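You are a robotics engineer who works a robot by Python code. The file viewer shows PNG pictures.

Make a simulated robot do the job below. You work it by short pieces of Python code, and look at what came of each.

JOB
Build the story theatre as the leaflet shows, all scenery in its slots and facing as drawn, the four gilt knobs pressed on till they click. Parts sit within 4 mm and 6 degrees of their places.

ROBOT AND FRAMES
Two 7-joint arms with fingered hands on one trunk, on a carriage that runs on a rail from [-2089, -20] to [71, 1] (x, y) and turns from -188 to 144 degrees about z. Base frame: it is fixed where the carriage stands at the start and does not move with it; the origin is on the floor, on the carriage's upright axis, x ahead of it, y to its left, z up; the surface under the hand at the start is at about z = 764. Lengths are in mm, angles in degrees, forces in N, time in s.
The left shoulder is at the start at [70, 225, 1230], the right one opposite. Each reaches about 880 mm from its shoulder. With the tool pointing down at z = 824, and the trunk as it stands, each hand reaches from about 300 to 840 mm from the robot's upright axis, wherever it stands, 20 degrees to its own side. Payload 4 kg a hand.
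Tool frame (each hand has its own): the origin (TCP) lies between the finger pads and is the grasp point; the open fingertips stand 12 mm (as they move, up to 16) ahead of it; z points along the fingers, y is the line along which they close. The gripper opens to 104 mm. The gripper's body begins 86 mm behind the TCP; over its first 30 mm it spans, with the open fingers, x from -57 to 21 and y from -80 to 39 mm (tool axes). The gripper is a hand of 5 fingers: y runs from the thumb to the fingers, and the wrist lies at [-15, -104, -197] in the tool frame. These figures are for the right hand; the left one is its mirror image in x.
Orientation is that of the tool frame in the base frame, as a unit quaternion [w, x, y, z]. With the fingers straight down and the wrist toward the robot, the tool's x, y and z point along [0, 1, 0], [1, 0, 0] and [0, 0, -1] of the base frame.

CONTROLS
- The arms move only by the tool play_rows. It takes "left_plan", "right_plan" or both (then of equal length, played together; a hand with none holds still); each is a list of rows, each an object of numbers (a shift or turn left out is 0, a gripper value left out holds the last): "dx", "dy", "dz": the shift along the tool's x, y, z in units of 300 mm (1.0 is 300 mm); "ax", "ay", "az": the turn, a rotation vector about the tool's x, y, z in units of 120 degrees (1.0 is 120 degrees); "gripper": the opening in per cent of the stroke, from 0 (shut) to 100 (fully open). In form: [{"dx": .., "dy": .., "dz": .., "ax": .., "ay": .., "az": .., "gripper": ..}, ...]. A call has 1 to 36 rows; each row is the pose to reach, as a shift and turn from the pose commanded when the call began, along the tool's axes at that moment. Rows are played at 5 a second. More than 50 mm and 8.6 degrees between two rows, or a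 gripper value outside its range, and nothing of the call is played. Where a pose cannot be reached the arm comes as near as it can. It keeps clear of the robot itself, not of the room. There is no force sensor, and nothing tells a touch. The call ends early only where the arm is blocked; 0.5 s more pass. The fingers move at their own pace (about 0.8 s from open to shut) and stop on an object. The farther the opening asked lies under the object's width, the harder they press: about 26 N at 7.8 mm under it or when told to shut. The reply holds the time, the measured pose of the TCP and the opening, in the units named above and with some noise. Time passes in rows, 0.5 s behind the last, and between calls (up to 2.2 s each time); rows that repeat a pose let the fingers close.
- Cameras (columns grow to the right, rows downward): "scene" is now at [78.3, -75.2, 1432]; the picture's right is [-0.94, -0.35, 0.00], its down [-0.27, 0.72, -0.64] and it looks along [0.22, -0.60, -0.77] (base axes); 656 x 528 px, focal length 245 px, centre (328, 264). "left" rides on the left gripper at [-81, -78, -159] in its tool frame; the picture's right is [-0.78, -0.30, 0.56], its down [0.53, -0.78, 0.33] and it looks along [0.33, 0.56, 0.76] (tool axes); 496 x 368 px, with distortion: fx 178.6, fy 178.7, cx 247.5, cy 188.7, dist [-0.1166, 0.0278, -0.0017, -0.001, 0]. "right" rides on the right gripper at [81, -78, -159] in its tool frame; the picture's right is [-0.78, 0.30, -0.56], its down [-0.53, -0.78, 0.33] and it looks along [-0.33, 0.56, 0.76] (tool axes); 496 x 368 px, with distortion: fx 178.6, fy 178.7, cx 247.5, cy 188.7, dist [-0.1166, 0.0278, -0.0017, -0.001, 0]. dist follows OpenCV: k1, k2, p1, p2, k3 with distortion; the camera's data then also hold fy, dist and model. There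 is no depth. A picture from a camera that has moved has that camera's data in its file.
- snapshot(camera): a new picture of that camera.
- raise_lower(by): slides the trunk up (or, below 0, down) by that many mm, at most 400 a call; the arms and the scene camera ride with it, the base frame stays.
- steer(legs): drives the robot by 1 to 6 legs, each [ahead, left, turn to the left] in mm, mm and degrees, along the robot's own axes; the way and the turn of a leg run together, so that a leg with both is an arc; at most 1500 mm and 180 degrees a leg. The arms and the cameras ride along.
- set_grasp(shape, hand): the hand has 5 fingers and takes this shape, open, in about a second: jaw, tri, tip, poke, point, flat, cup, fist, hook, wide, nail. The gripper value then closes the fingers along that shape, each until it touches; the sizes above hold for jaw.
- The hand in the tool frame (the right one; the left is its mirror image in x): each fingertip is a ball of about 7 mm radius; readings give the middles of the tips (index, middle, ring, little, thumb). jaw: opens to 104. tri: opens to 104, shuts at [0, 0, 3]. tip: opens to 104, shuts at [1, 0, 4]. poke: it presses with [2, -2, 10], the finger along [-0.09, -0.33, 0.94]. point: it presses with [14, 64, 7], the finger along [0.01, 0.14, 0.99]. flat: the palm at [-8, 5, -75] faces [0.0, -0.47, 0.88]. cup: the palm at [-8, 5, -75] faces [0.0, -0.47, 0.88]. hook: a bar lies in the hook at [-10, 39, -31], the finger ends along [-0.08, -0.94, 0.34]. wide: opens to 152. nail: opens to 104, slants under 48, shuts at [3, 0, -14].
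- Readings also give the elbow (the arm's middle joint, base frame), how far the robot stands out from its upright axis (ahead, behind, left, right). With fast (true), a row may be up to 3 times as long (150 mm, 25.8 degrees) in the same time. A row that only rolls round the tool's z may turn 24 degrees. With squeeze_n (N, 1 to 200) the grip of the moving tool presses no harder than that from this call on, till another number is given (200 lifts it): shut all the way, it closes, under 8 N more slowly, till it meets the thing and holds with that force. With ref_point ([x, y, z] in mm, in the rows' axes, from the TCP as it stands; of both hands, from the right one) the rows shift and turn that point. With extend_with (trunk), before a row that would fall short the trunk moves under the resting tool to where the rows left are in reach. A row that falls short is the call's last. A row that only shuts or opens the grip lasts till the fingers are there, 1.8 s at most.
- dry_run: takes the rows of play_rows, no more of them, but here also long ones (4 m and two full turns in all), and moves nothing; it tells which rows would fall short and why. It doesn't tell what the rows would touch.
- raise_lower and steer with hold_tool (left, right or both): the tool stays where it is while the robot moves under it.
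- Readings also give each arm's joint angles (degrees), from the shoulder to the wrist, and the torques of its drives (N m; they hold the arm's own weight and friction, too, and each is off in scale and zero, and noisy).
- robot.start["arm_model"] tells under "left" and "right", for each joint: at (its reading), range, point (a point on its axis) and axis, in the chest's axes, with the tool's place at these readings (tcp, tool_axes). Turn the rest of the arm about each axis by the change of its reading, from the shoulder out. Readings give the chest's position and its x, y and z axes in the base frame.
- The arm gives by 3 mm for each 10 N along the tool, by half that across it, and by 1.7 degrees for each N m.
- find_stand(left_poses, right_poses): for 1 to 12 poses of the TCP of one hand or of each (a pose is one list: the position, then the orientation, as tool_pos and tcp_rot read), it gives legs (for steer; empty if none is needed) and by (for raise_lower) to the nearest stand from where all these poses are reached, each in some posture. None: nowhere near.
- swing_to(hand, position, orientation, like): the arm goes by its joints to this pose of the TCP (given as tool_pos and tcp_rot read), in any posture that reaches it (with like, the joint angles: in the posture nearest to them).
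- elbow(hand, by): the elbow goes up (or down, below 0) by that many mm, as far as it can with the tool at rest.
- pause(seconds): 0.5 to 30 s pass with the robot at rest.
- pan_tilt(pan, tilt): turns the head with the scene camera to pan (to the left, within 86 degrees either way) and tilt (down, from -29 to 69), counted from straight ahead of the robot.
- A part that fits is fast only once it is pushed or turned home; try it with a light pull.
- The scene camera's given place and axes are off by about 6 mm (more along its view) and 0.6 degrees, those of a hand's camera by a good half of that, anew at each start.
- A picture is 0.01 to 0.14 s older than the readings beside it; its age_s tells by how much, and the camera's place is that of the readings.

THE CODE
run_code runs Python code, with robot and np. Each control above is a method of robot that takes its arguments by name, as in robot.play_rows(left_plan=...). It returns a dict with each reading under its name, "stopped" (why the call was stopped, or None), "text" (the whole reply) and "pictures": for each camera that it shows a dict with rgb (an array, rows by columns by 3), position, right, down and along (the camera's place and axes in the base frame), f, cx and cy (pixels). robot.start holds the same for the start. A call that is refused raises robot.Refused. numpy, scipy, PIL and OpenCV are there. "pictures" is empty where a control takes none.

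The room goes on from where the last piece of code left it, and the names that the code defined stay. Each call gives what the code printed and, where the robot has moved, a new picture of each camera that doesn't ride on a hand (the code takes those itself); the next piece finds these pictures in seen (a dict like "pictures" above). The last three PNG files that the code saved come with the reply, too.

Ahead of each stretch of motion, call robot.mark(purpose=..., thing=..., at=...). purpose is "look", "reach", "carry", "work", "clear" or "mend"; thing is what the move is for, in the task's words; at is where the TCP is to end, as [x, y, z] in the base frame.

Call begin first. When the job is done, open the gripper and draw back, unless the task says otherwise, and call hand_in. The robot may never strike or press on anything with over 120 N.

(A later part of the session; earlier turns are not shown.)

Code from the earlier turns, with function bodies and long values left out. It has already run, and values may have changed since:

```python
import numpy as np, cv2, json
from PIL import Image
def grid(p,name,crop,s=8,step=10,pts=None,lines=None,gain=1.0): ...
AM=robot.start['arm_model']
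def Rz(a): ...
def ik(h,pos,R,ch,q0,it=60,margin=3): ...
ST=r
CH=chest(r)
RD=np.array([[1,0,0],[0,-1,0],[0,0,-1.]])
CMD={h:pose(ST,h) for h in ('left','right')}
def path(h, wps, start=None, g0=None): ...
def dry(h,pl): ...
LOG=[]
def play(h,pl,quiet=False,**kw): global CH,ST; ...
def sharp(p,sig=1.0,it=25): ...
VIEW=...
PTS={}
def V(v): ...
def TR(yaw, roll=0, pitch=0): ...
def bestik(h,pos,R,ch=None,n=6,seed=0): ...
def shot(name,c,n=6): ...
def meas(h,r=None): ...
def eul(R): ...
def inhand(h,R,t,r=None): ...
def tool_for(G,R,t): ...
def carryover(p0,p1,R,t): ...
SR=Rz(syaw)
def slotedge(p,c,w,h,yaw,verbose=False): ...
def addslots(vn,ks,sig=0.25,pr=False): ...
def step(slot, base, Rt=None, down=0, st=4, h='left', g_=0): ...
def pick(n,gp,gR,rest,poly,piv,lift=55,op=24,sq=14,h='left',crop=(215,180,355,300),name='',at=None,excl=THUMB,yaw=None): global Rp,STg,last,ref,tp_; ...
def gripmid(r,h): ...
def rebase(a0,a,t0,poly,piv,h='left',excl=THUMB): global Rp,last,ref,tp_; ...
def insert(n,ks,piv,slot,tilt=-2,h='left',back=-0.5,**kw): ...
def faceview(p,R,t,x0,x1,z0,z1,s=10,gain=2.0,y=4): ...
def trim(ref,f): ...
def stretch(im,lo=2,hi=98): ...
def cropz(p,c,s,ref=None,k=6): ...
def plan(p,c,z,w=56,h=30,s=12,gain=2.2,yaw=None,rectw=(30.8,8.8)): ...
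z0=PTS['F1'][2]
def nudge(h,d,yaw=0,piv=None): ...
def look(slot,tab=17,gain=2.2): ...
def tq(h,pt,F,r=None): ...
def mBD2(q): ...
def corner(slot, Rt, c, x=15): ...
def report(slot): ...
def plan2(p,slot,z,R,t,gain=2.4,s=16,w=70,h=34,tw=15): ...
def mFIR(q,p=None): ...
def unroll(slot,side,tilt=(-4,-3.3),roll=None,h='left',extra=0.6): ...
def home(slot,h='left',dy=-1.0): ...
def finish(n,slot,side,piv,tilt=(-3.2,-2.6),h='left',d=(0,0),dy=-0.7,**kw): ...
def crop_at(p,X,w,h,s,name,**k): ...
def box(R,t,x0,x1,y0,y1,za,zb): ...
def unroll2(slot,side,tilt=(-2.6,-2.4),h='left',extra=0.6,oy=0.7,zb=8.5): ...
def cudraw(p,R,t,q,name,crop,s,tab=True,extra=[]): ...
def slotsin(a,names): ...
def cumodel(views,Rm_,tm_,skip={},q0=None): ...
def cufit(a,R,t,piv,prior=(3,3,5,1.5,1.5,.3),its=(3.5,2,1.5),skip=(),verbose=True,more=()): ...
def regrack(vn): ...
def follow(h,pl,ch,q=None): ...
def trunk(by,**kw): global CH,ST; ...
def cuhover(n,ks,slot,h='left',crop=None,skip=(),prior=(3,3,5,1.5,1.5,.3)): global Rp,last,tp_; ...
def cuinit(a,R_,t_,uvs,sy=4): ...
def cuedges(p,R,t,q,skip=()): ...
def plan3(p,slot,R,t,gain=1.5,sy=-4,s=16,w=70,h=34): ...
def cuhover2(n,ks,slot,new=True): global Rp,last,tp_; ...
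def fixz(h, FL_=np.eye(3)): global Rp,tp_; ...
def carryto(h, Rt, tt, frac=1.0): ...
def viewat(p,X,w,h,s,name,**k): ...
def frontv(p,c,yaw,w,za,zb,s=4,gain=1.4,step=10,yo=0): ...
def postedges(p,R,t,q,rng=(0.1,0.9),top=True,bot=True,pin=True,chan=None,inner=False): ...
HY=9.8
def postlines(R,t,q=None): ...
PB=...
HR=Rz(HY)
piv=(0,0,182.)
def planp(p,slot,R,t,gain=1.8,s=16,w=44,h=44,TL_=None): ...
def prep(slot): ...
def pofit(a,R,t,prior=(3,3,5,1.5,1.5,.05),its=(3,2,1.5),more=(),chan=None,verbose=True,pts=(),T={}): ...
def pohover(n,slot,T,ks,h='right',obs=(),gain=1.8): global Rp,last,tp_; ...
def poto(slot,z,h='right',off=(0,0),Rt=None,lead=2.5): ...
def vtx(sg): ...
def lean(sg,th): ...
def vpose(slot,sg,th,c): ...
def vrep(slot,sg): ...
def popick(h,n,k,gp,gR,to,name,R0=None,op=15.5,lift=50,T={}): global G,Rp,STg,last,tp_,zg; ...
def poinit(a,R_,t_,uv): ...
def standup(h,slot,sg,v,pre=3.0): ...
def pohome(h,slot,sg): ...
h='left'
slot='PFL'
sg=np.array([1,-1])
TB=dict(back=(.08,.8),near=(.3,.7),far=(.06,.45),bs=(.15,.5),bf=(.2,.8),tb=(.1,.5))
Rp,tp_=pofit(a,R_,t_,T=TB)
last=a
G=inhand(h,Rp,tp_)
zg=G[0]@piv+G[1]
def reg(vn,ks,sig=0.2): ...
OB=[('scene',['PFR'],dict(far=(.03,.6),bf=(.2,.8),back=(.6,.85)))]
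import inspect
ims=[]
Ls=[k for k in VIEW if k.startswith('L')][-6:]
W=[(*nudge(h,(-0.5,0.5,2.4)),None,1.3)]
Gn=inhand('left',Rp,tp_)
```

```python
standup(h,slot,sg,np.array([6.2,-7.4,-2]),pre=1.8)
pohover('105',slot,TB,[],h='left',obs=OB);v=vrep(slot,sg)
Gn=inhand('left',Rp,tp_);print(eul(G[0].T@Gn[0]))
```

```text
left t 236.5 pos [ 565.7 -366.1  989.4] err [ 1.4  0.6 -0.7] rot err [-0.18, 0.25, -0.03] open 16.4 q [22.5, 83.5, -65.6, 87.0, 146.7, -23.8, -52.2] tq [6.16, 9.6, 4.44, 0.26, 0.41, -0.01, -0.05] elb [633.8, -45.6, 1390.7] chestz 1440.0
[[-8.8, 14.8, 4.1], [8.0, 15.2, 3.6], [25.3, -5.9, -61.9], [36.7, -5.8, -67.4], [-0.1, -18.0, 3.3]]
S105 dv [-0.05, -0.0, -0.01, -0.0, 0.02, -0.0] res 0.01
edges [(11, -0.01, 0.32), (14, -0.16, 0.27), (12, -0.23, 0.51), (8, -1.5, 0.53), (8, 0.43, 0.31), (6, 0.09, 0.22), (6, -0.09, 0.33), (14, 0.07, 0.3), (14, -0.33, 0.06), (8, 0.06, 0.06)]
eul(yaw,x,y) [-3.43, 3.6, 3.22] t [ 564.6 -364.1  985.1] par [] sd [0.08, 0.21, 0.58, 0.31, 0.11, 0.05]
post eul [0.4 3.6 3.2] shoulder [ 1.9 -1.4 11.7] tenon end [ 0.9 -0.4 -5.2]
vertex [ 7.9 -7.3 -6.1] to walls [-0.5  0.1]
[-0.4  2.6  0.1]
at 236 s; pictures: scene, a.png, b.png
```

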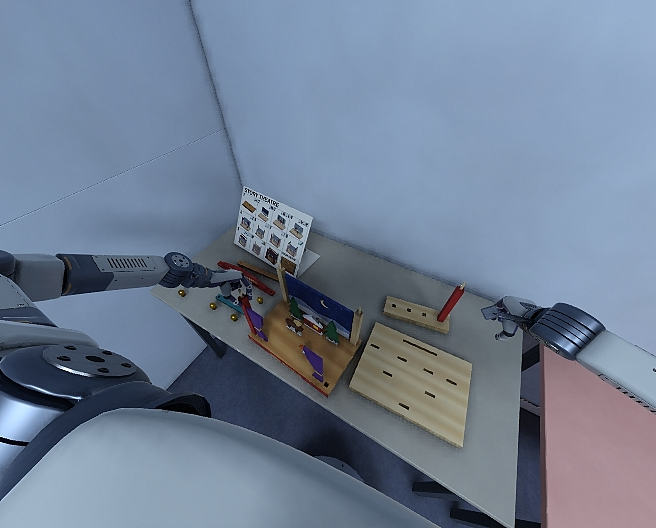

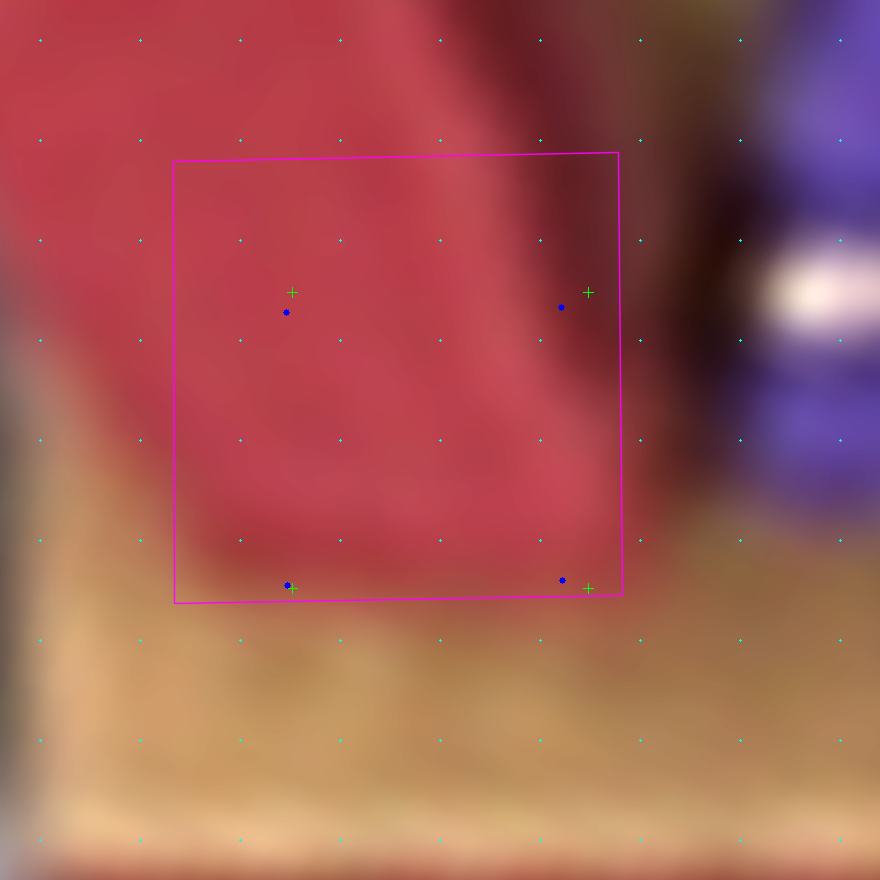

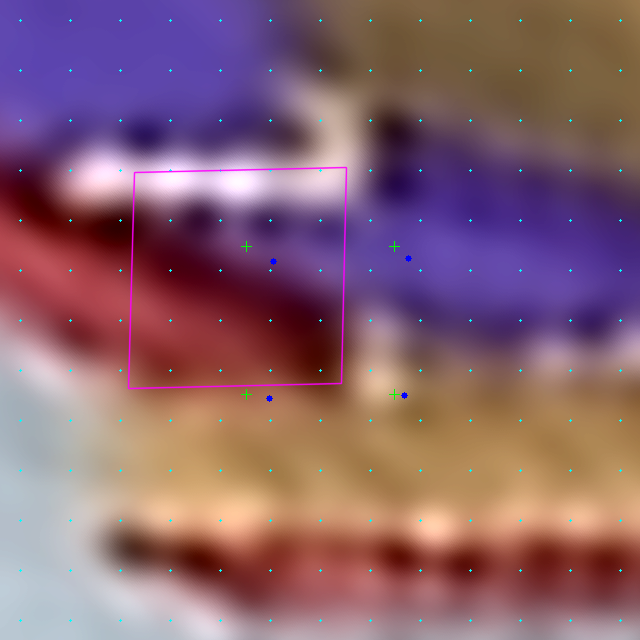

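```python
for k,v_ in PTS.items(): print(k,v_,SR.T@(v_-PTS['PFL']))
p,R=meas('left')
for t in ST['left_fingertips']: print(SR.T@(p+R@np.array(t)-PTS['PFL']))
grid(sharp(V('L105')),'a.png',(200,170,360,300),7,gain=1.6,lines=postlines(Rp,tp_),step=10)
```

```text
F1 [ 464.5 -479.6  792. ] [ -80.  -134.8   -0. ]
CO [ 381.3 -474.1  792. ] [-163.4 -134.8   -0. ]
F2 [ 298.  -468.2  792. ] [-246.9 -134.5   -0. ]
MO [ 439.3 -431.6  792. ] [-108.4  -88.5   -0. ]
FX [ 340.2 -380.6  792.1] [-210.7  -44.2   -0. ]
C1 [ 517.6 -348.1  792. ] [-35.9  -0.   -0. ]
C2 [ 273.2 -331.7  792. ] [-280.8    0.    -0. ]
PFL [ 553.4 -350.5  792.1] [0. 0. 0.]
PFR [ 237.3 -329.1  792. ] [-316.8    0.2   -0. ]
PBL [ 541.6 -526.4  792. ] [   0.1 -176.3   -0. ]
PBR [ 225.1 -505.5  792. ] [-317.1 -176.6   -0. ]
BD [ 382.8 -516.2  792. ] [-159.1 -176.7   -0. ]
T2 [  94.2 -738.3 1023.1] [-432.2 -417.6  231. ]
T3 [  34.5 -748.9 1023.7] [-491.1 -432.1  231.6]
T4 [ -23.9 -759.  1023.4] [-548.7 -446.1  231.3]
RFR [-175.9 -382.9  791. ] [-725.5  -81.    -1. ]
RBL [ 188.2 -620.9  787.3] [-346.3 -294.2   -4.8]
SBR [ 202.  -525.3  792.6] [-338.9 -197.9    0.5]
f1 [  52.8 -536.5  931.6] [-487.  -219.   139.6]
f2 [ -36.5 -542.6  931.3] [-575.7 -231.   139.3]
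T1 [ 153.3 -728.5 1023.5] [-373.9 -403.9  231.4]
RFL [ 172.3 -363.2  787. ] [-379.4  -38.1   -5.1]
A1 [ 812.4 -402.   776.1] [261.9 -34.1 -16. ]
A2 [ 635.8 -404.8  777.7] [ 85.9 -48.7 -14.4]
B1 [1075.3 -433.   774.9] [526.3 -47.5 -17.1]
B2 [ 904.  -478.8  775.8] [ 358.5 -104.6  -16.3]
H1 [ 954.7 -543.6  774.8] [ 413.4 -165.8  -17.3]
M1 [ 874.1 -594.8  777. ] [ 336.3 -222.4  -15. ]
M2 [ 561.4 -616.6  773.2] [  25.8 -264.9  -18.8]
K1 [ 961.  -333.4  783.7] [405.6  44.3  -8.3]
K2 [ 794.3 -355.2  785.2] [240.7  11.4  -6.9]
K3 [ 680.7 -360.1  785.7] [127.7  -1.   -6.4]
K4 [ 647.  -474.5  784.8] [ 101.7 -117.5   -7.2]
RBR [-161.1 -641.7  791.3] [-693.4 -338.3   -0.8]
bTRb [-126.5 -618.5  976.8] [-660.4 -312.7  184.7]
bTRf [-127.  -611.1  977.2] [-661.5 -305.5  185.1]
c2TLb [ -90.3 -547.3  981.9] [-629.1 -239.3  189.8]
c2TRb [-153.3 -551.2  978.8] [-691.7 -247.4  186.8]
bTLf [ 151.1 -596.   973.3] [-384.9 -271.8  181.3]
bTLb [ 150.7 -603.1  974.4] [-384.9 -278.9  182.3]
[  3.4 -29.3 196.3]
[ 19.2 -29.8 190.6]
[ 59.7 -11.4 245.8]
[ 72.3 -11.7 246.7]
[ 12.4   3.4 194.9]
at 236 s; pictures: a.png
```

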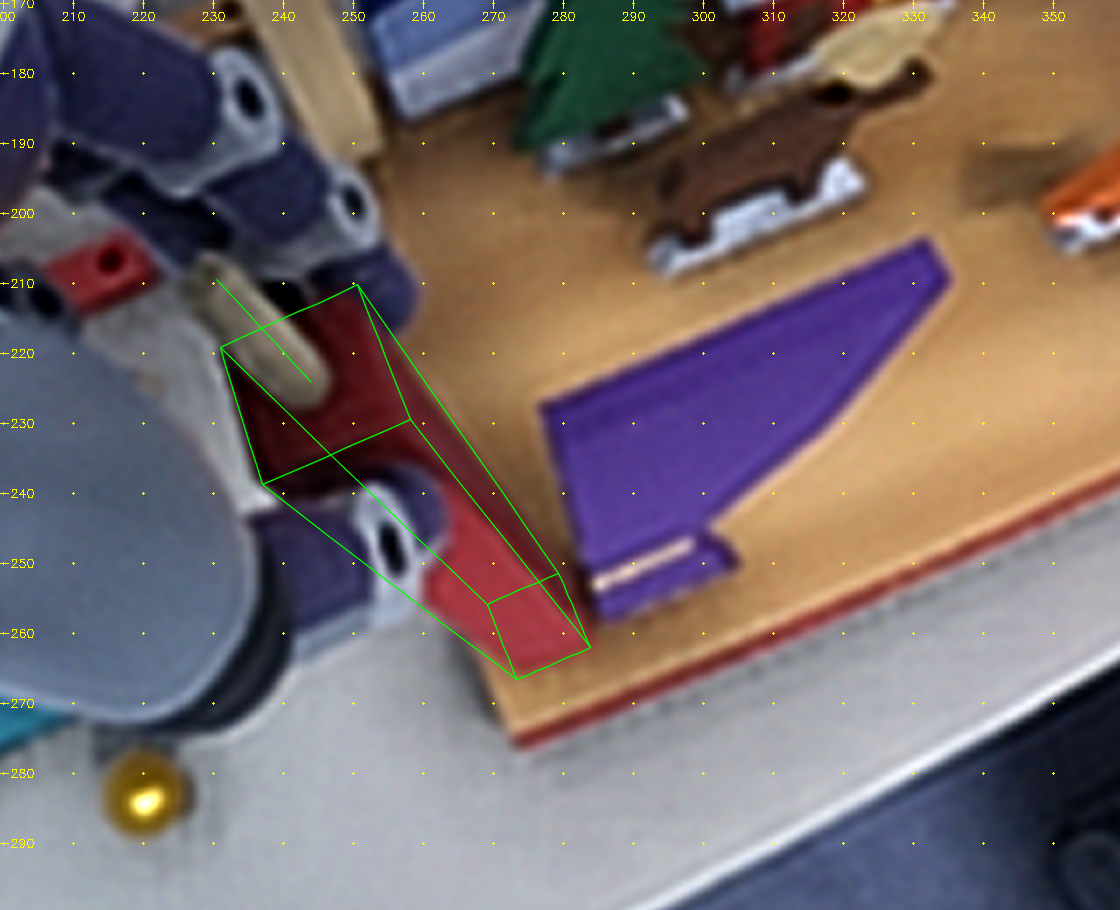

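```python
pohome(h,slot,sg)
pohover('106',slot,TB,[],h='left',obs=OB)
```

```text
left t 238.2 pos [ 552.5 -354.8  974.8] err [-0.3 -1.8 -0.6] rot err [-0.06, 0.54, -0.03] open 16.8 q [16.5, 83.6, -63.6, 89.9, 155.7, -17.9, -63.9] tq [3.95, 9.75, 3.33, 0.69, -0.01, 0.13, -0.11] elb [633.3, -38.3, 1387.0] chestz 1440.0
[[-9.0, 14.0, 4.2], [8.0, 15.2, 3.6], [24.9, -4.3, -64.2], [36.9, -6.4, -68.7], [-0.1, -18.0, 3.3]]
S106 dv [-0.04, -0.02, -0.0, -0.0, 0.01, -0.0] res 0.01
edges [(14, -0.05, 0.83), (13, -0.61, 0.6), (12, 0.48, 0.31), (7, 0.03, 0.23), (8, 0.13, 0.57), (1, -0.75, 0.0), (5, 0.08, 0.38), (10, -0.49, 0.86), (14, 0.01, 0.2), (6, -0.29, 0.06)]
eul(yaw,x,y) [2.47, 1.17, -0.73] t [ 550.  -354.4  970.7] par [] sd [0.1, 0.13, 0.65, 0.27, 0.18, 0.05]
post eul [ 6.3  1.2 -0.7] shoulder [-1.2 -0.2 -3.3] tenon end [ -1.    0.2 -20.3]
at 238 s; pictures: scene, a.png, b.png
```

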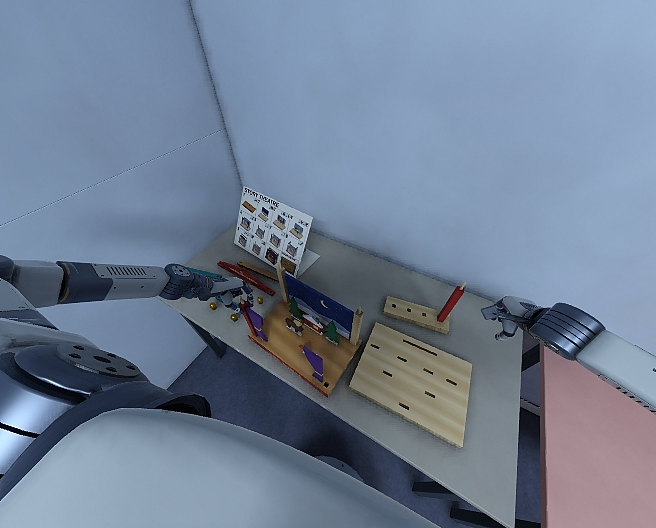

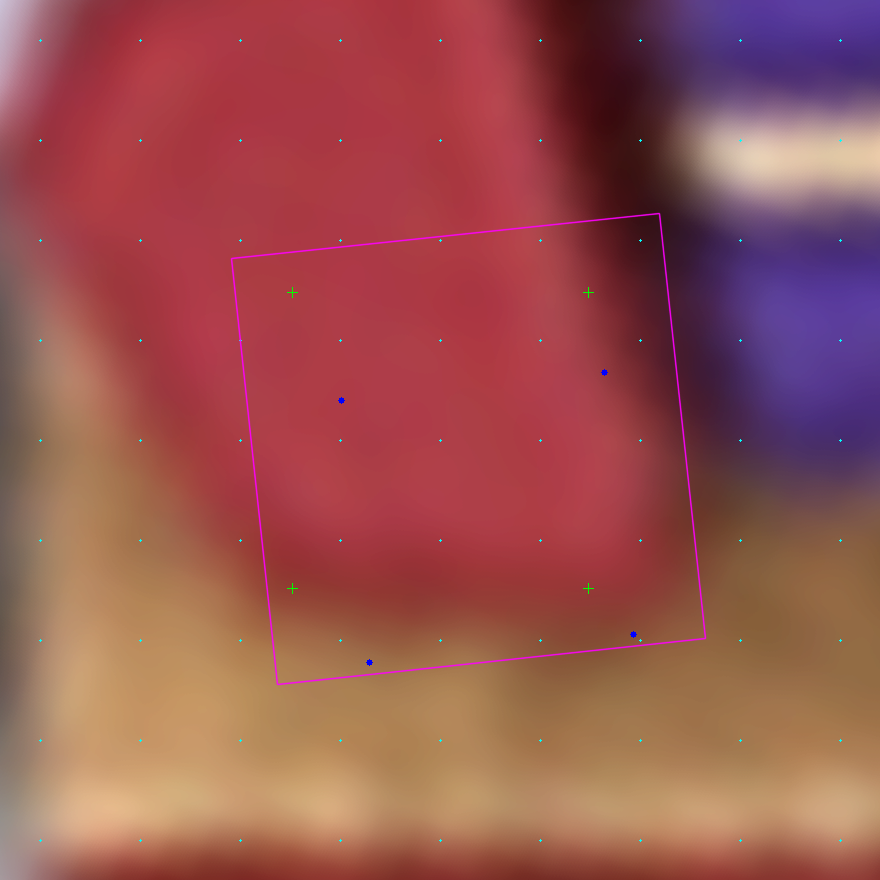

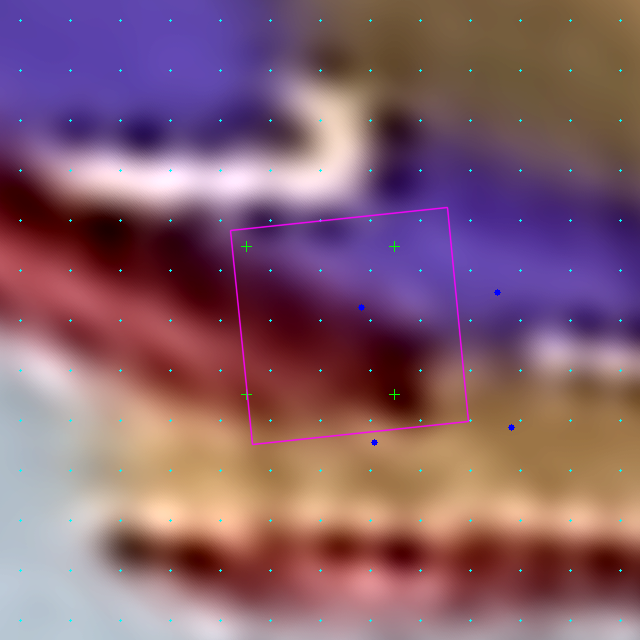

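```python
p,R=CMD['left']
robot.mark(purpose="clear",thing="red post",at=[553.,-352.,1062.])
Ru=TR(-3.8,0,3)
print(eul(RD.T@R) if False else '', R, TR(-3.8,4,3))
play('left',path('left',[(None,None,33)]));
play('left',path('left',[(p+[0.5,1,25],R,36,25),(p+[0.5,1,88],R,36,32)]))
gR=TR(HY,-4,3);gp=PB['T4']+[0,0,185.5]+HR@[-0.4,0.3,0]
robot.mark(purpose="reach",thing="red post",at=[float(x) for x in gp])
play('right',path('right',[(gp+[-25,45,90],gR,36,42),(gp+[0,0,66],gR,36,30)]))
aL=shot('L107','left',8);aR=shot('R107','right',8);shot('S107','scene',8)
grid(sharp(aL),'a.png',(200,170,400,320),5,gain=1.5,lines=postlines(SR,PTS['PFL']),step=10)
viewat(aR,PB['T4']+[0,0,130],150,120,7,'b.png',gain=1.5,lines=postlines(HR,PB['T4']),step=10)
```

```text
[[ 0.9 -0.1 -0.3]
 [-0.1 -1.   0. ]
 [-0.3  0.  -0.9]] [[ 1.  -0.1  0.1]
 [-0.1 -1.  -0.1]
 [ 0.1  0.1 -1. ]]
left t 239.6 pos [ 553.4 -354.3  972.7] err [ 0.6 -1.3 -2.7] rot err [-0.09, 0.31, -0.14] open 34.9 q [16.5, 83.5, -63.7, 89.8, 155.7, -17.9, -64.0] tq [5.3, 10.12, 4.06, 0.96, 0.25, -0.08, -0.01] elb [633.6, -39.7, 1388.3] chestz 1440.0
left t 241.0 pos [ 554.9 -354.8 1062.5] err [ 1.6 -2.8 -0.9] rot err [-0.19, 0.18, -0.01] open 37.2 q [18.8, 95.6, -60.5, 101.2, 147.9, -19.3, -49.4] tq [5.27, 9.68, 3.98, 0.18, 0.37, 0.04, -0.01] elb [636.1, -15.1, 1455.3] chestz 1440.0
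right t 242.6 pos [ -27.  -758.3 1038.4] err [-2.8  2.1 -1.1] rot err [-0.01, 0.17, 0.07] open 38.9 q [66.2, 22.0, -82.6, 55.7, 41.6, -46.1, 44.7] tq [18.52, 2.03, 6.83, 2.35, -0.46, 0.51, 0.11] elb [-229.2, -394.1, 1313.6] chestz 1438.6
at 243 s; pictures: scene, a.png, b.png
```

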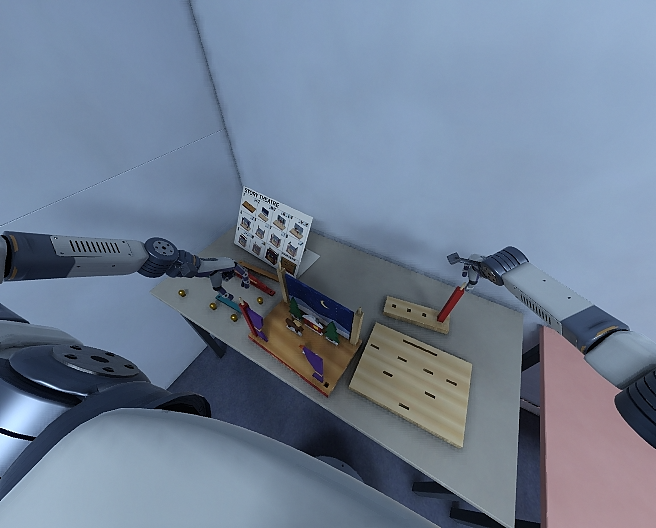

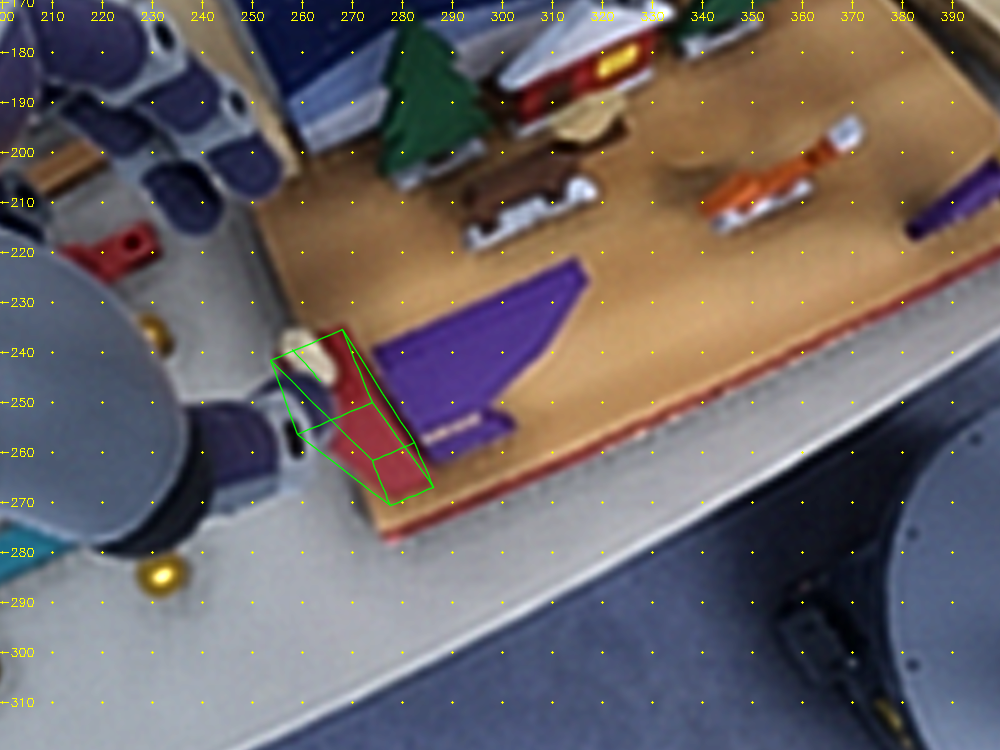

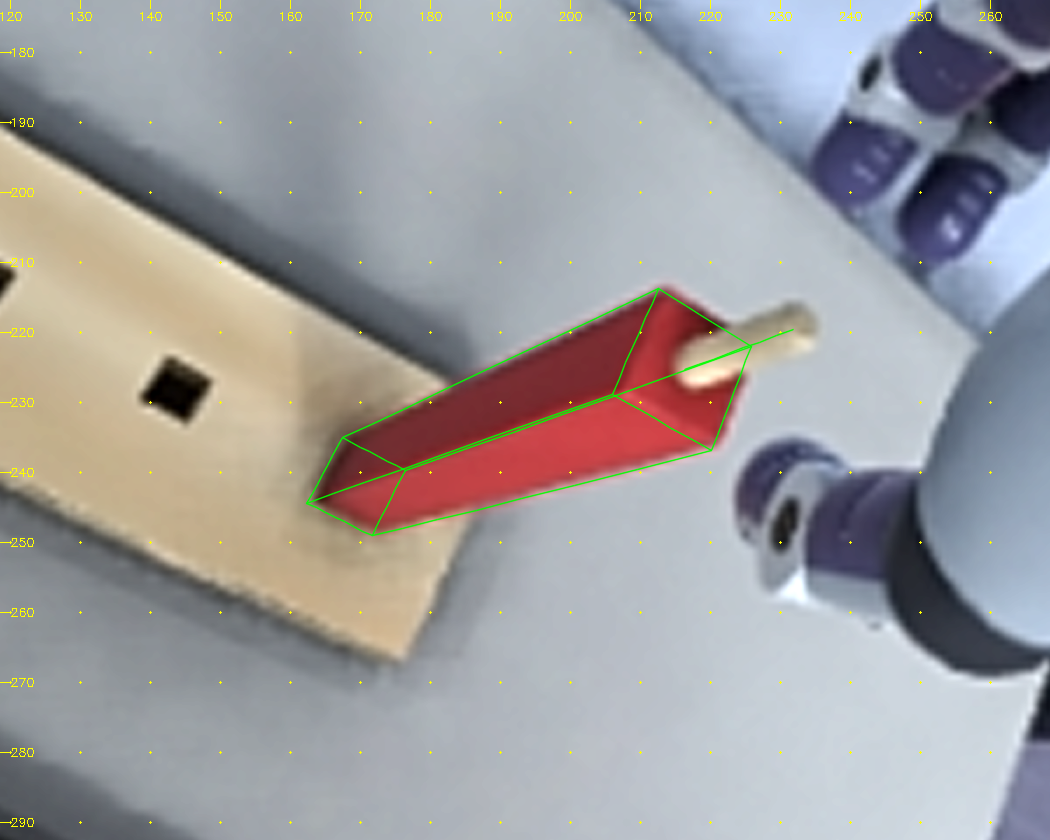

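```python
popick('right','108','T4',gp,gR,'PFR','red post')
print(G)
```

```text
right t 243.5 pos [ -25.  -759.9  995.3] err [-3.5  2.5 -1.3] rot err [0.03, 0.03, -0.15] open 34.9 q [63.0, 18.1, -82.5, 47.6, 40.3, -40.6, 43.5] tq [19.0, 2.01, 5.94, 2.62, -0.42, 0.4, 0.11] elb [-210.6, -391.8, 1292.6] chestz 1438.7
right t 244.3 pos [ -22.6 -761.7  974.7] err [-1.9  1.2 -0.1] rot err [0.04, -0.01, -0.11] open 29.8 q [61.5, 15.3, -82.3, 42.0, 40.2, -37.4, 42.2] tq [18.68, 2.04, 5.24, 2.78, -0.38, 0.35, 0.11] elb [-191.6, -388.9, 1285.8] chestz 1438.6
right t 245.5 pos [ -24.  -761.8  975. ] err [-3.3  1.1  0.2] rot err [0.03, 0.1, -0.23] open 19.8 q [61.5, 15.3, -82.3, 42.0, 40.1, -37.5, 42.3] tq [19.0, 1.04, 5.65, 2.23, -0.36, 0.5, 0.06] elb [-191.6, -388.9, 1285.8] chestz 1438.6
[[8.7, 14.9, 3.4], [-8.8, 15.3, 3.5], [-24.7, -6.2, -58.1], [-35.8, -7.9, -64.3], [0.3, -16.2, 2.3]]
grip [ 0.7 -1.4  4.9]
right t 247.0 pos [ -22.7 -761.2 1024.5] err [-2.   1.7 -0.3] rot err [-0.08, 0.09, -0.22] open 18.8 q [65.4, 19.9, -82.6, 52.0, 41.2, -44.2, 44.1] tq [19.41, 1.17, 6.84, 1.99, -0.29, 0.5, 0.03] elb [-222.0, -399.0, 1308.1] chestz 1438.5
[[8.1, 15.3, 4.2], [-10.1, 15.0, 4.4], [-24.8, -4.4, -64.8], [-36.9, -5.0, -71.1], [-0.3, -18.0, 2.9]]
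edges [(14, -0.13, 0.06), (14, -0.02, 0.45), (14, 0.16, 0.08), (8, -0.03, 0.06), (8, -0.05, 0.04), (5, -0.13, 0.17), (5, -0.02, 0.23)]
eul(yaw,x,y) [9.32, -0.74, -0.27] t [ -23.7 -761.8 1021. ] par [] sd [0.07, 0.11, 0.48, 0.24, 0.15, 0.05]
[-0.5 -0.7 -0.3] [ 1.3 -3.4 51.1]
(array([[ 1. ,  0. , -0.1],
       [ 0. , -1. ,  0. ],
       [-0.1, -0. , -1. ]]), array([ 12.9,  -7.3, 184.9]))
at 247 s; pictures: scene, a.png
```

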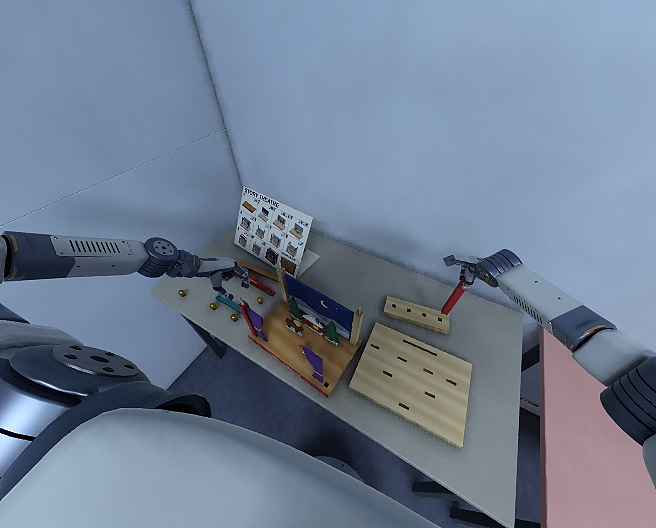

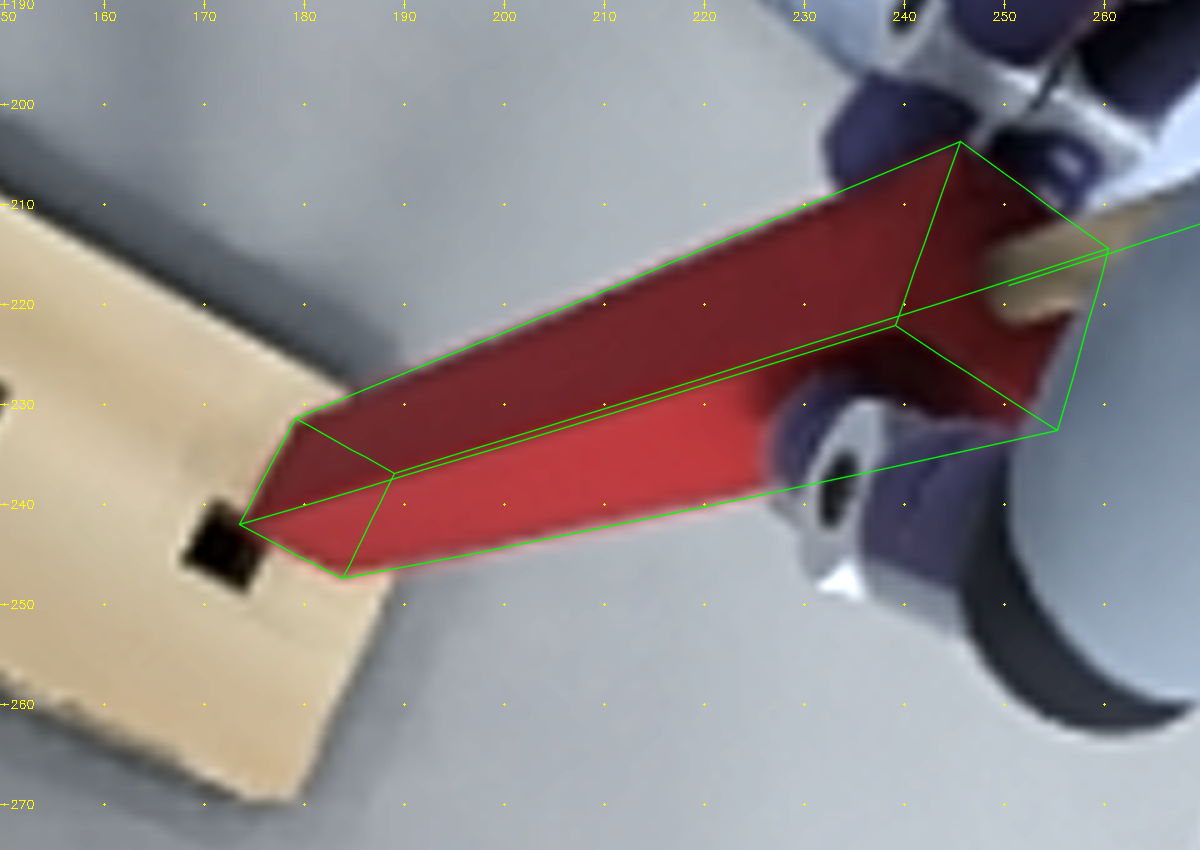

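```python
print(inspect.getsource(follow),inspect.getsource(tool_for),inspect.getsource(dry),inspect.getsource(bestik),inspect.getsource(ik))
h='right';slot='PFR'
for sg in [np.array([-1,-1]),np.array([-1,1])]:
    W=[(*tool_for(G,Rz(3)@lean(sg,4),np.array([90,-560,850.])),None,42),(*tool_for(G,lean(sg,10),PTS[slot]+[-45,-25,52]),None,42),(*tool_for(G,*vpose(slot,sg,14,(2*sg[0],2*sg[1],7))),None,22),(*tool_for(G,SR,PTS[slot]),None,20)]
    pl=path(h,W);print(sg,len(pl),[w[0] for w in W]);print(follow(h,pl))
```

```text
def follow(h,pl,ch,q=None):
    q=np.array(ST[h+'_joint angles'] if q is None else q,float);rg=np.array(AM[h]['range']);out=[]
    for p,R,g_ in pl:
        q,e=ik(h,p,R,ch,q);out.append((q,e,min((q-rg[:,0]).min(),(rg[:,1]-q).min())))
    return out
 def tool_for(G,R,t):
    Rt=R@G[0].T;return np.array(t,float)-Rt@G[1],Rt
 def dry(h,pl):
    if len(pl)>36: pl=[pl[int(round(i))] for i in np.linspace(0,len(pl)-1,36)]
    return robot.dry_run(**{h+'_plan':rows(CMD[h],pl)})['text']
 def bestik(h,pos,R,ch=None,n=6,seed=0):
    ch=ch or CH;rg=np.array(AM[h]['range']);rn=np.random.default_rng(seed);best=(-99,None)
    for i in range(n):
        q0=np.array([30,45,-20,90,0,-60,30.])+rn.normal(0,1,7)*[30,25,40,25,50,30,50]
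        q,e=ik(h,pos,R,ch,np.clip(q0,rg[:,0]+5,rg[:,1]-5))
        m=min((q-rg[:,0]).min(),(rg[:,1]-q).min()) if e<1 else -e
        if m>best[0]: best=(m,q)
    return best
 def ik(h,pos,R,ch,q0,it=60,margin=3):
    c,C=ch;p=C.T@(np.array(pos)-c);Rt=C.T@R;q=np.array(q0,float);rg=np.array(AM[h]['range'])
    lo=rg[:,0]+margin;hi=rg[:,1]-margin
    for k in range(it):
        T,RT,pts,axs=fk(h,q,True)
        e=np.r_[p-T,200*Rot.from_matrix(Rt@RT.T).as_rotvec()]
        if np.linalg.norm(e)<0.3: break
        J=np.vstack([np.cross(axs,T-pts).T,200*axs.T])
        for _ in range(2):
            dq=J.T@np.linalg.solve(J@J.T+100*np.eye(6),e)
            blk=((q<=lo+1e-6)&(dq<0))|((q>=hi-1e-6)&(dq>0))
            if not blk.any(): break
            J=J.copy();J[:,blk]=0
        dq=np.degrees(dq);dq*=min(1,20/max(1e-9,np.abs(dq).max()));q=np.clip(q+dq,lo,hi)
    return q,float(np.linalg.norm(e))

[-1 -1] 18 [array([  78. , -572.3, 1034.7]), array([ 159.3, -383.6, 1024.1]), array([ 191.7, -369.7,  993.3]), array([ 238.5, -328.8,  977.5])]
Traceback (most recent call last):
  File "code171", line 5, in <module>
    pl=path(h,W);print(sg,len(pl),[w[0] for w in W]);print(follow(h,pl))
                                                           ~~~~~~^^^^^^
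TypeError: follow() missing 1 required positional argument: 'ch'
at 247 s; pictures: none, as the robot has not moved
```

```python
for sg in [np.array([-1,-1]),np.array([-1,1])]:
    W=[(*tool_for(G,Rz(3)@lean(sg,4),np.array([90,-560,850.])),None,42),(*tool_for(G,lean(sg,10),PTS[slot]+[-45,-25,52]),None,42),(*tool_for(G,*vpose(slot,sg,14,(2*sg[0],2*sg[1],7))),None,22),(*tool_for(G,SR,PTS[slot]),None,20)]
    pl=path(h,W);print(sg,len(pl))
    for q,e,m in follow(h,pl,CH)[::2]: print(q,round(e,1),round(m))
    print(dry(h,pl))
print(AM['right']['range'])
```

```text
[-1 -1] 18
[ 64.4  22.4 -83.   61.9  36.7 -50.2  52.8] 0.1 45
[ 62.1  24.6 -83.3  77.1  30.7 -61.7  65.9] 0.0 48
[ 59.7  24.  -83.6  88.3  27.  -72.6  76.3] 0.0 42
[ 56.5  22.1 -84.4  97.8  24.3 -82.   85.4] 0.0 33
[ 52.3  18.9 -86.  105.6  21.5 -89.6  93.7] 0.0 25
[ 47.5  13.9 -88.5 110.7  18.  -96.6 101.6] 0.0 18
[ 45.2  12.  -88.6 106.9  17.8 -92.  102.6] 0.2 23
[ 44.    6.4 -91.6 102.3  14.3 -94.4 104.2] 0.0 21
[  43.3   -3.2  -97.4   95.     9.1 -103.   105.5] 0.0 12
every row is in reach
right fingertips at the last pose, as now bent (base frame): [[246.0, -344.0, 973.0], [229.0, -343.0, 974.0], [220.0, -321.0, 1043.0], [208.0, -319.0, 1050.0], [240.0, -311.0, 973.0]]
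[-1  1] 19
[ 63.9  23.5 -83.4  64.5  34.  -50.3  55.5] 0.1 46
[ 60.3  26.5 -84.   82.8  23.6 -62.9  71.4] 0.0 50
[ 56.5  25.8 -85.1  95.8  16.  -75.7  83. ] 0.0 39
[ 52.1  22.9 -87.7 105.6   8.5 -87.4  92.1] 0.0 28
[ 46.9  18.2 -92.3 112.2  -0.1 -97.9  99.4] 0.0 17
[  41.1   11.2  -98.3  114.8   -8.8 -108.   105.2] 0.0 7
[  34.     5.7 -102.   111.9  -18.6 -111.5  107.3] 0.0 3
[  30.6    1.9 -106.3  105.8  -24.2 -110.4  112.1] 0.0 5
[  32.4   -2.1  -99.1   99.6  -13.2 -108.5  104.5] 0.0 7
[  34.4   -7.3  -92.8   90.2   -3.6 -106.8   96.8] 0.0 8
every row is in reach
right fingertips at the last pose, as now bent (base frame): [[246.0, -344.0, 973.0], [229.0, -343.0, 974.0], [220.0, -321.0, 1043.0], [208.0, -319.0, 1050.0], [240.0, -311.0, 973.0]]
[[-66.0, 170.0], [-23.0, 147.0], [-147.0, 147.0], [2.0, 144.0], [-164.0, 164.0], [-115.0, 115.0], [-172.0, 172.0]]
at 247 s; pictures: scene
```

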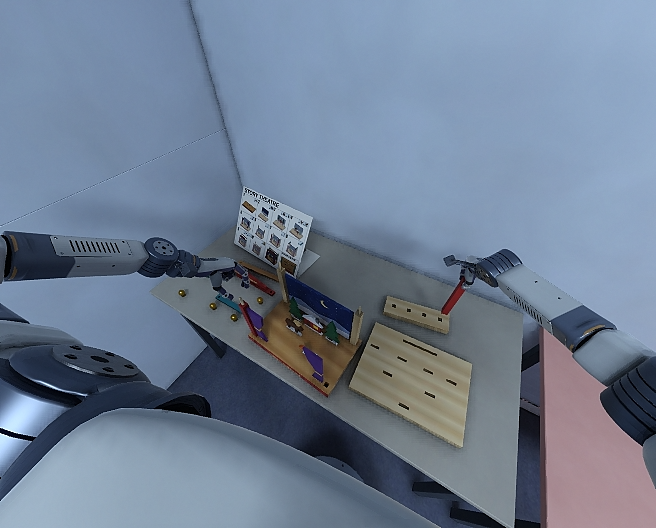

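```python
sg=np.array([-1,-1])
robot.mark(purpose="carry",thing="red post",at=[238.,-329.,975.])
W=[(*tool_for(G,Rz(3)@lean(sg,4),np.array([90,-560,850.])),None,42),(*tool_for(G,lean(sg,11),PTS[slot]+[-30,-15,52]),None,42),(*tool_for(G,*vpose(slot,sg,15,(2,2,9))),None,18)]
play(h,path(h,W));print(ST[h+'_fingertips'])
a=shot('R109','right',8);a=reg('R109',[]);shot('S109','scene',8);shot('L109','left',8)
R_,t_=carryover(last,a,Rp,tp_)
grid(a,'a.png',(140,180,280,290),8,gain=1.5,lines=postlines(R_,t_),step=10)
viewat(V('S109'),PTS[slot]+[0,0,70],90,90,10,'b.png',gain=1.8,lines=postlines(R_,t_),step=10)
viewat(sharp(V('L109')),PTS[slot]+[0,0,70],120,90,9,'c.png',gain=1.8,lines=postlines(R_,t_),step=10)
```

```text
right t 250.5 pos [ 192.4 -368.9  994.1] err [0.1 0.2 0.3] rot err [0.01, 0.1, -0.07] open 18.7 q [44.1, 11.9, -88.3, 104.8, 18.7, -88.0, 103.0] tq [11.33, -2.65, 6.49, 5.23, -0.61, 0.12, 0.07] elb [-182.1, -327.6, 1197.8] chestz 1439.5
[[8.1, 15.3, 4.2], [-8.5, 15.6, 3.8], [-24.8, -4.4, -64.8], [-36.9, -5.0, -71.1], [-0.3, -18.0, 2.9]]
at 250 s; pictures: scene, a.png, b.png, c.png
```

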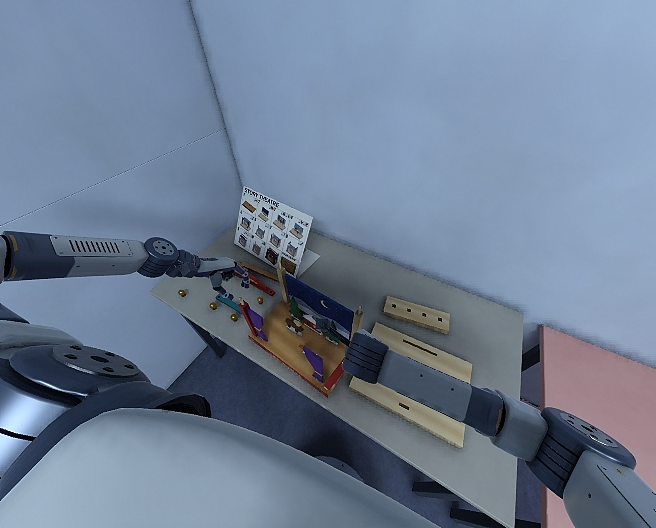

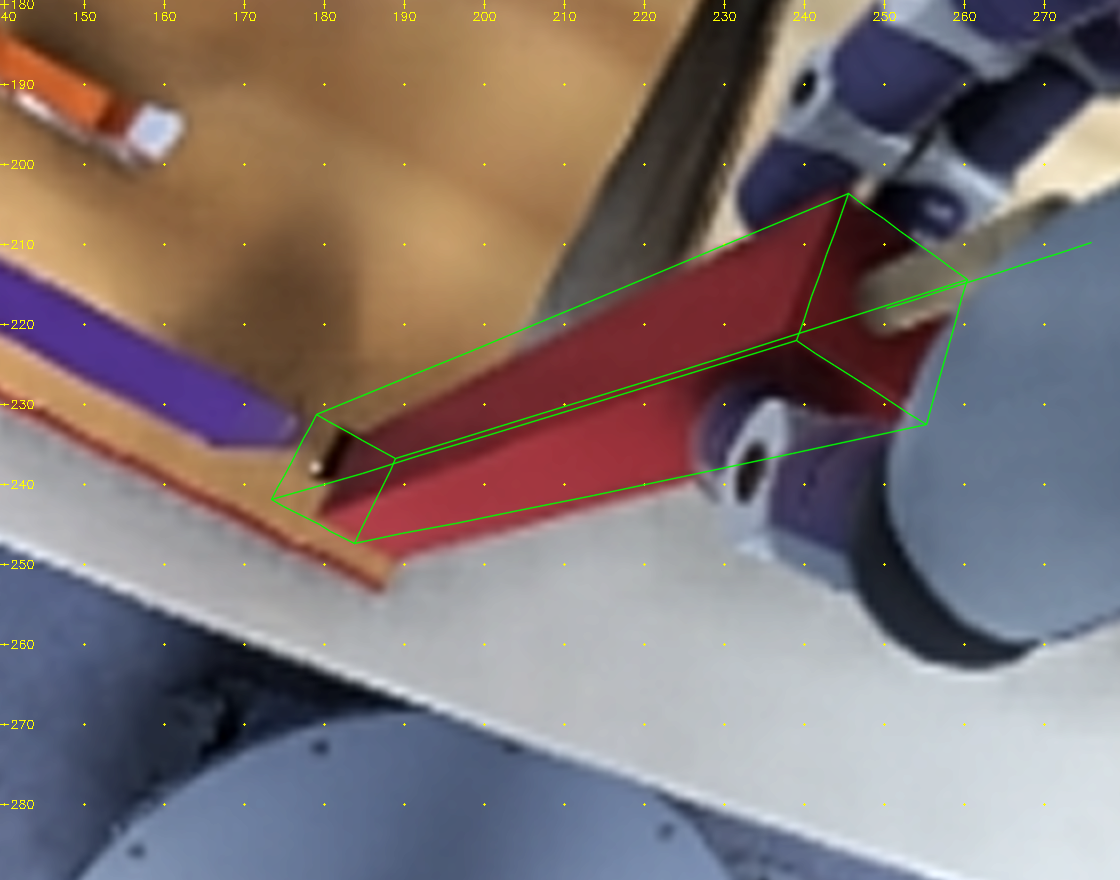

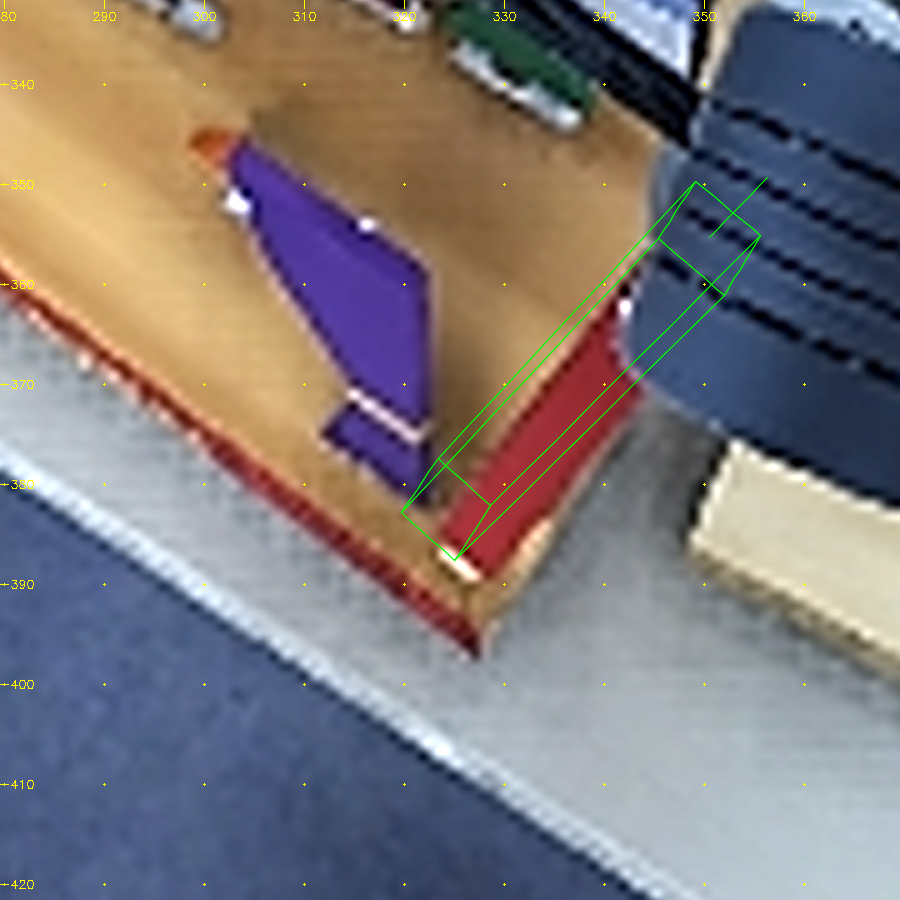

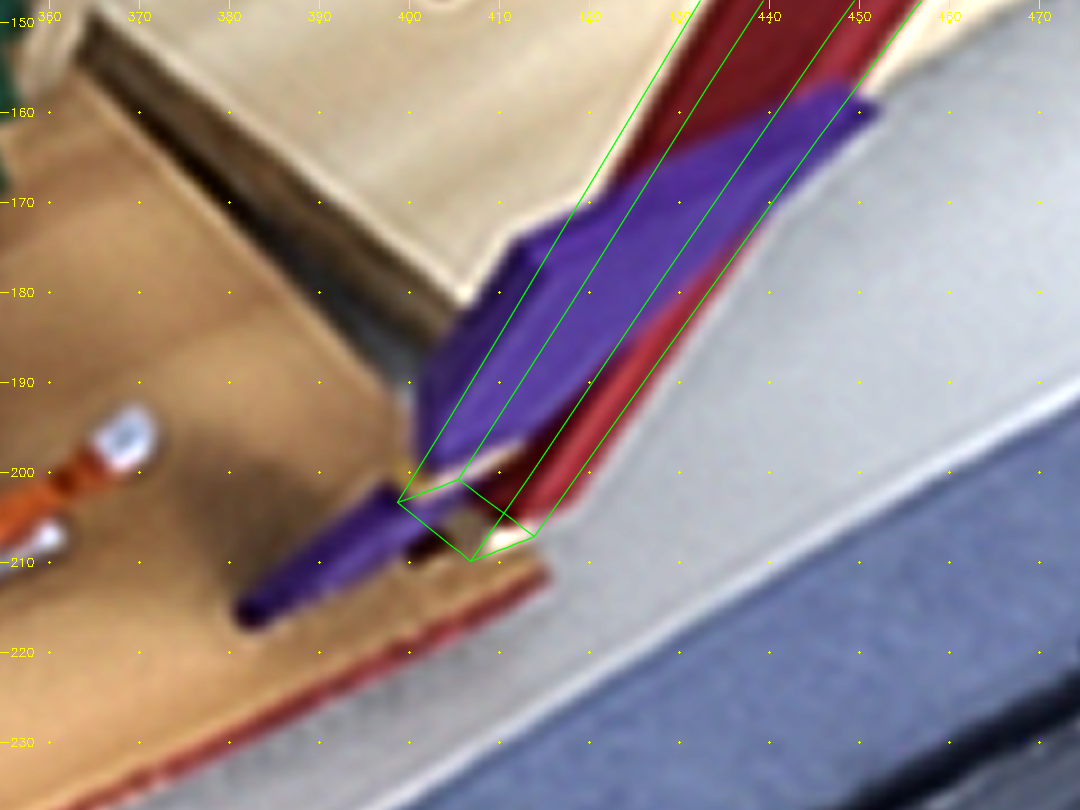

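```python
print(TB,OB)
R1,t1=poinit(a,R_,t_,(179,244.2))
TS=dict(back=None,near=(.05,.5),far=(.05,.5),bs=None,bf=(.2,.8),tb=None,tf=None)
TBr=dict(bs=(.1,.45),bf=(.2,.8),far=(.12,.72))
Rp,tp_=pofit(a,R1,t1,T=TBr);prep(slot);vrep(slot,sg)
Rp,tp_=pofit(a,Rp,tp_,T=TBr,more=[(V('S109'),TS)]);prep(slot);v=vrep(slot,sg);last=a
Image.fromarray(planp(a,slot,Rp,tp_,s=16,w=56,h=56)).save('a.png')
Image.fromarray(np.hstack([planp(b,slot,Rp,tp_,s=10,w=64,h=64) for b in (V('S109'),sharp(V('L109')))])).save('b.png')
grid(a,'c.png',(160,180,280,270),9,gain=1.5,lines=postlines(Rp,tp_),step=10)
```

```text
{'back': (0.08, 0.8), 'near': (0.3, 0.7), 'far': (0.06, 0.45), 'bs': (0.15, 0.5), 'bf': (0.2, 0.8), 'tb': (0.1, 0.5)} [('scene', ['PFR'], {'far': (0.03, 0.6), 'bf': (0.2, 0.8), 'back': (0.6, 0.85)})]
edges [(14, -0.18, 0.36), (14, 0.0, 0.54), (14, 1.0, 0.24), (6, 0.58, 0.03), (8, -0.51, 0.13), (5, 0.29, 0.65), (6, -0.45, 0.58)]
eul(yaw,x,y) [-2.44, 17.0, -13.2] t [ 192.4 -367.5  988.8] par [] sd [0.22, 0.24, 0.61, 0.31, 0.16, 0.05]
post eul [  1.4  17.  -13.2] shoulder [-2.  11.5 27.3] tenon end [ 1.8 16.5 11.5]
vertex [-4.9 10.1  7.9] to walls [ 2.5 17.5]
edges [(14, -0.44, 0.25), (14, 0.48, 0.16), (14, 0.15, 0.08), (8, -0.54, 0.03), (8, -1.46, 0.11), (6, -0.03, 0.64), (6, -0.53, 0.54), (14, -0.3, 0.32), (14, -1.0, 0.36), (8, 1.19, 0.07)]
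eul(yaw,x,y) [1.77, 14.77, -13.92] t [ 191.2 -368.3  988.8] par [] sd [0.21, 0.31, 0.73, 0.33, 0.15, 0.05]
post eul [  5.6  14.8 -13.9] shoulder [-4.2  6.9 25.9] tenon end [-0.5 11.5 10. ]
vertex [-6.7  4.6  6.5] to walls [ 0.7 12. ]
at 250 s; pictures: a.png, b.png, c.png
```

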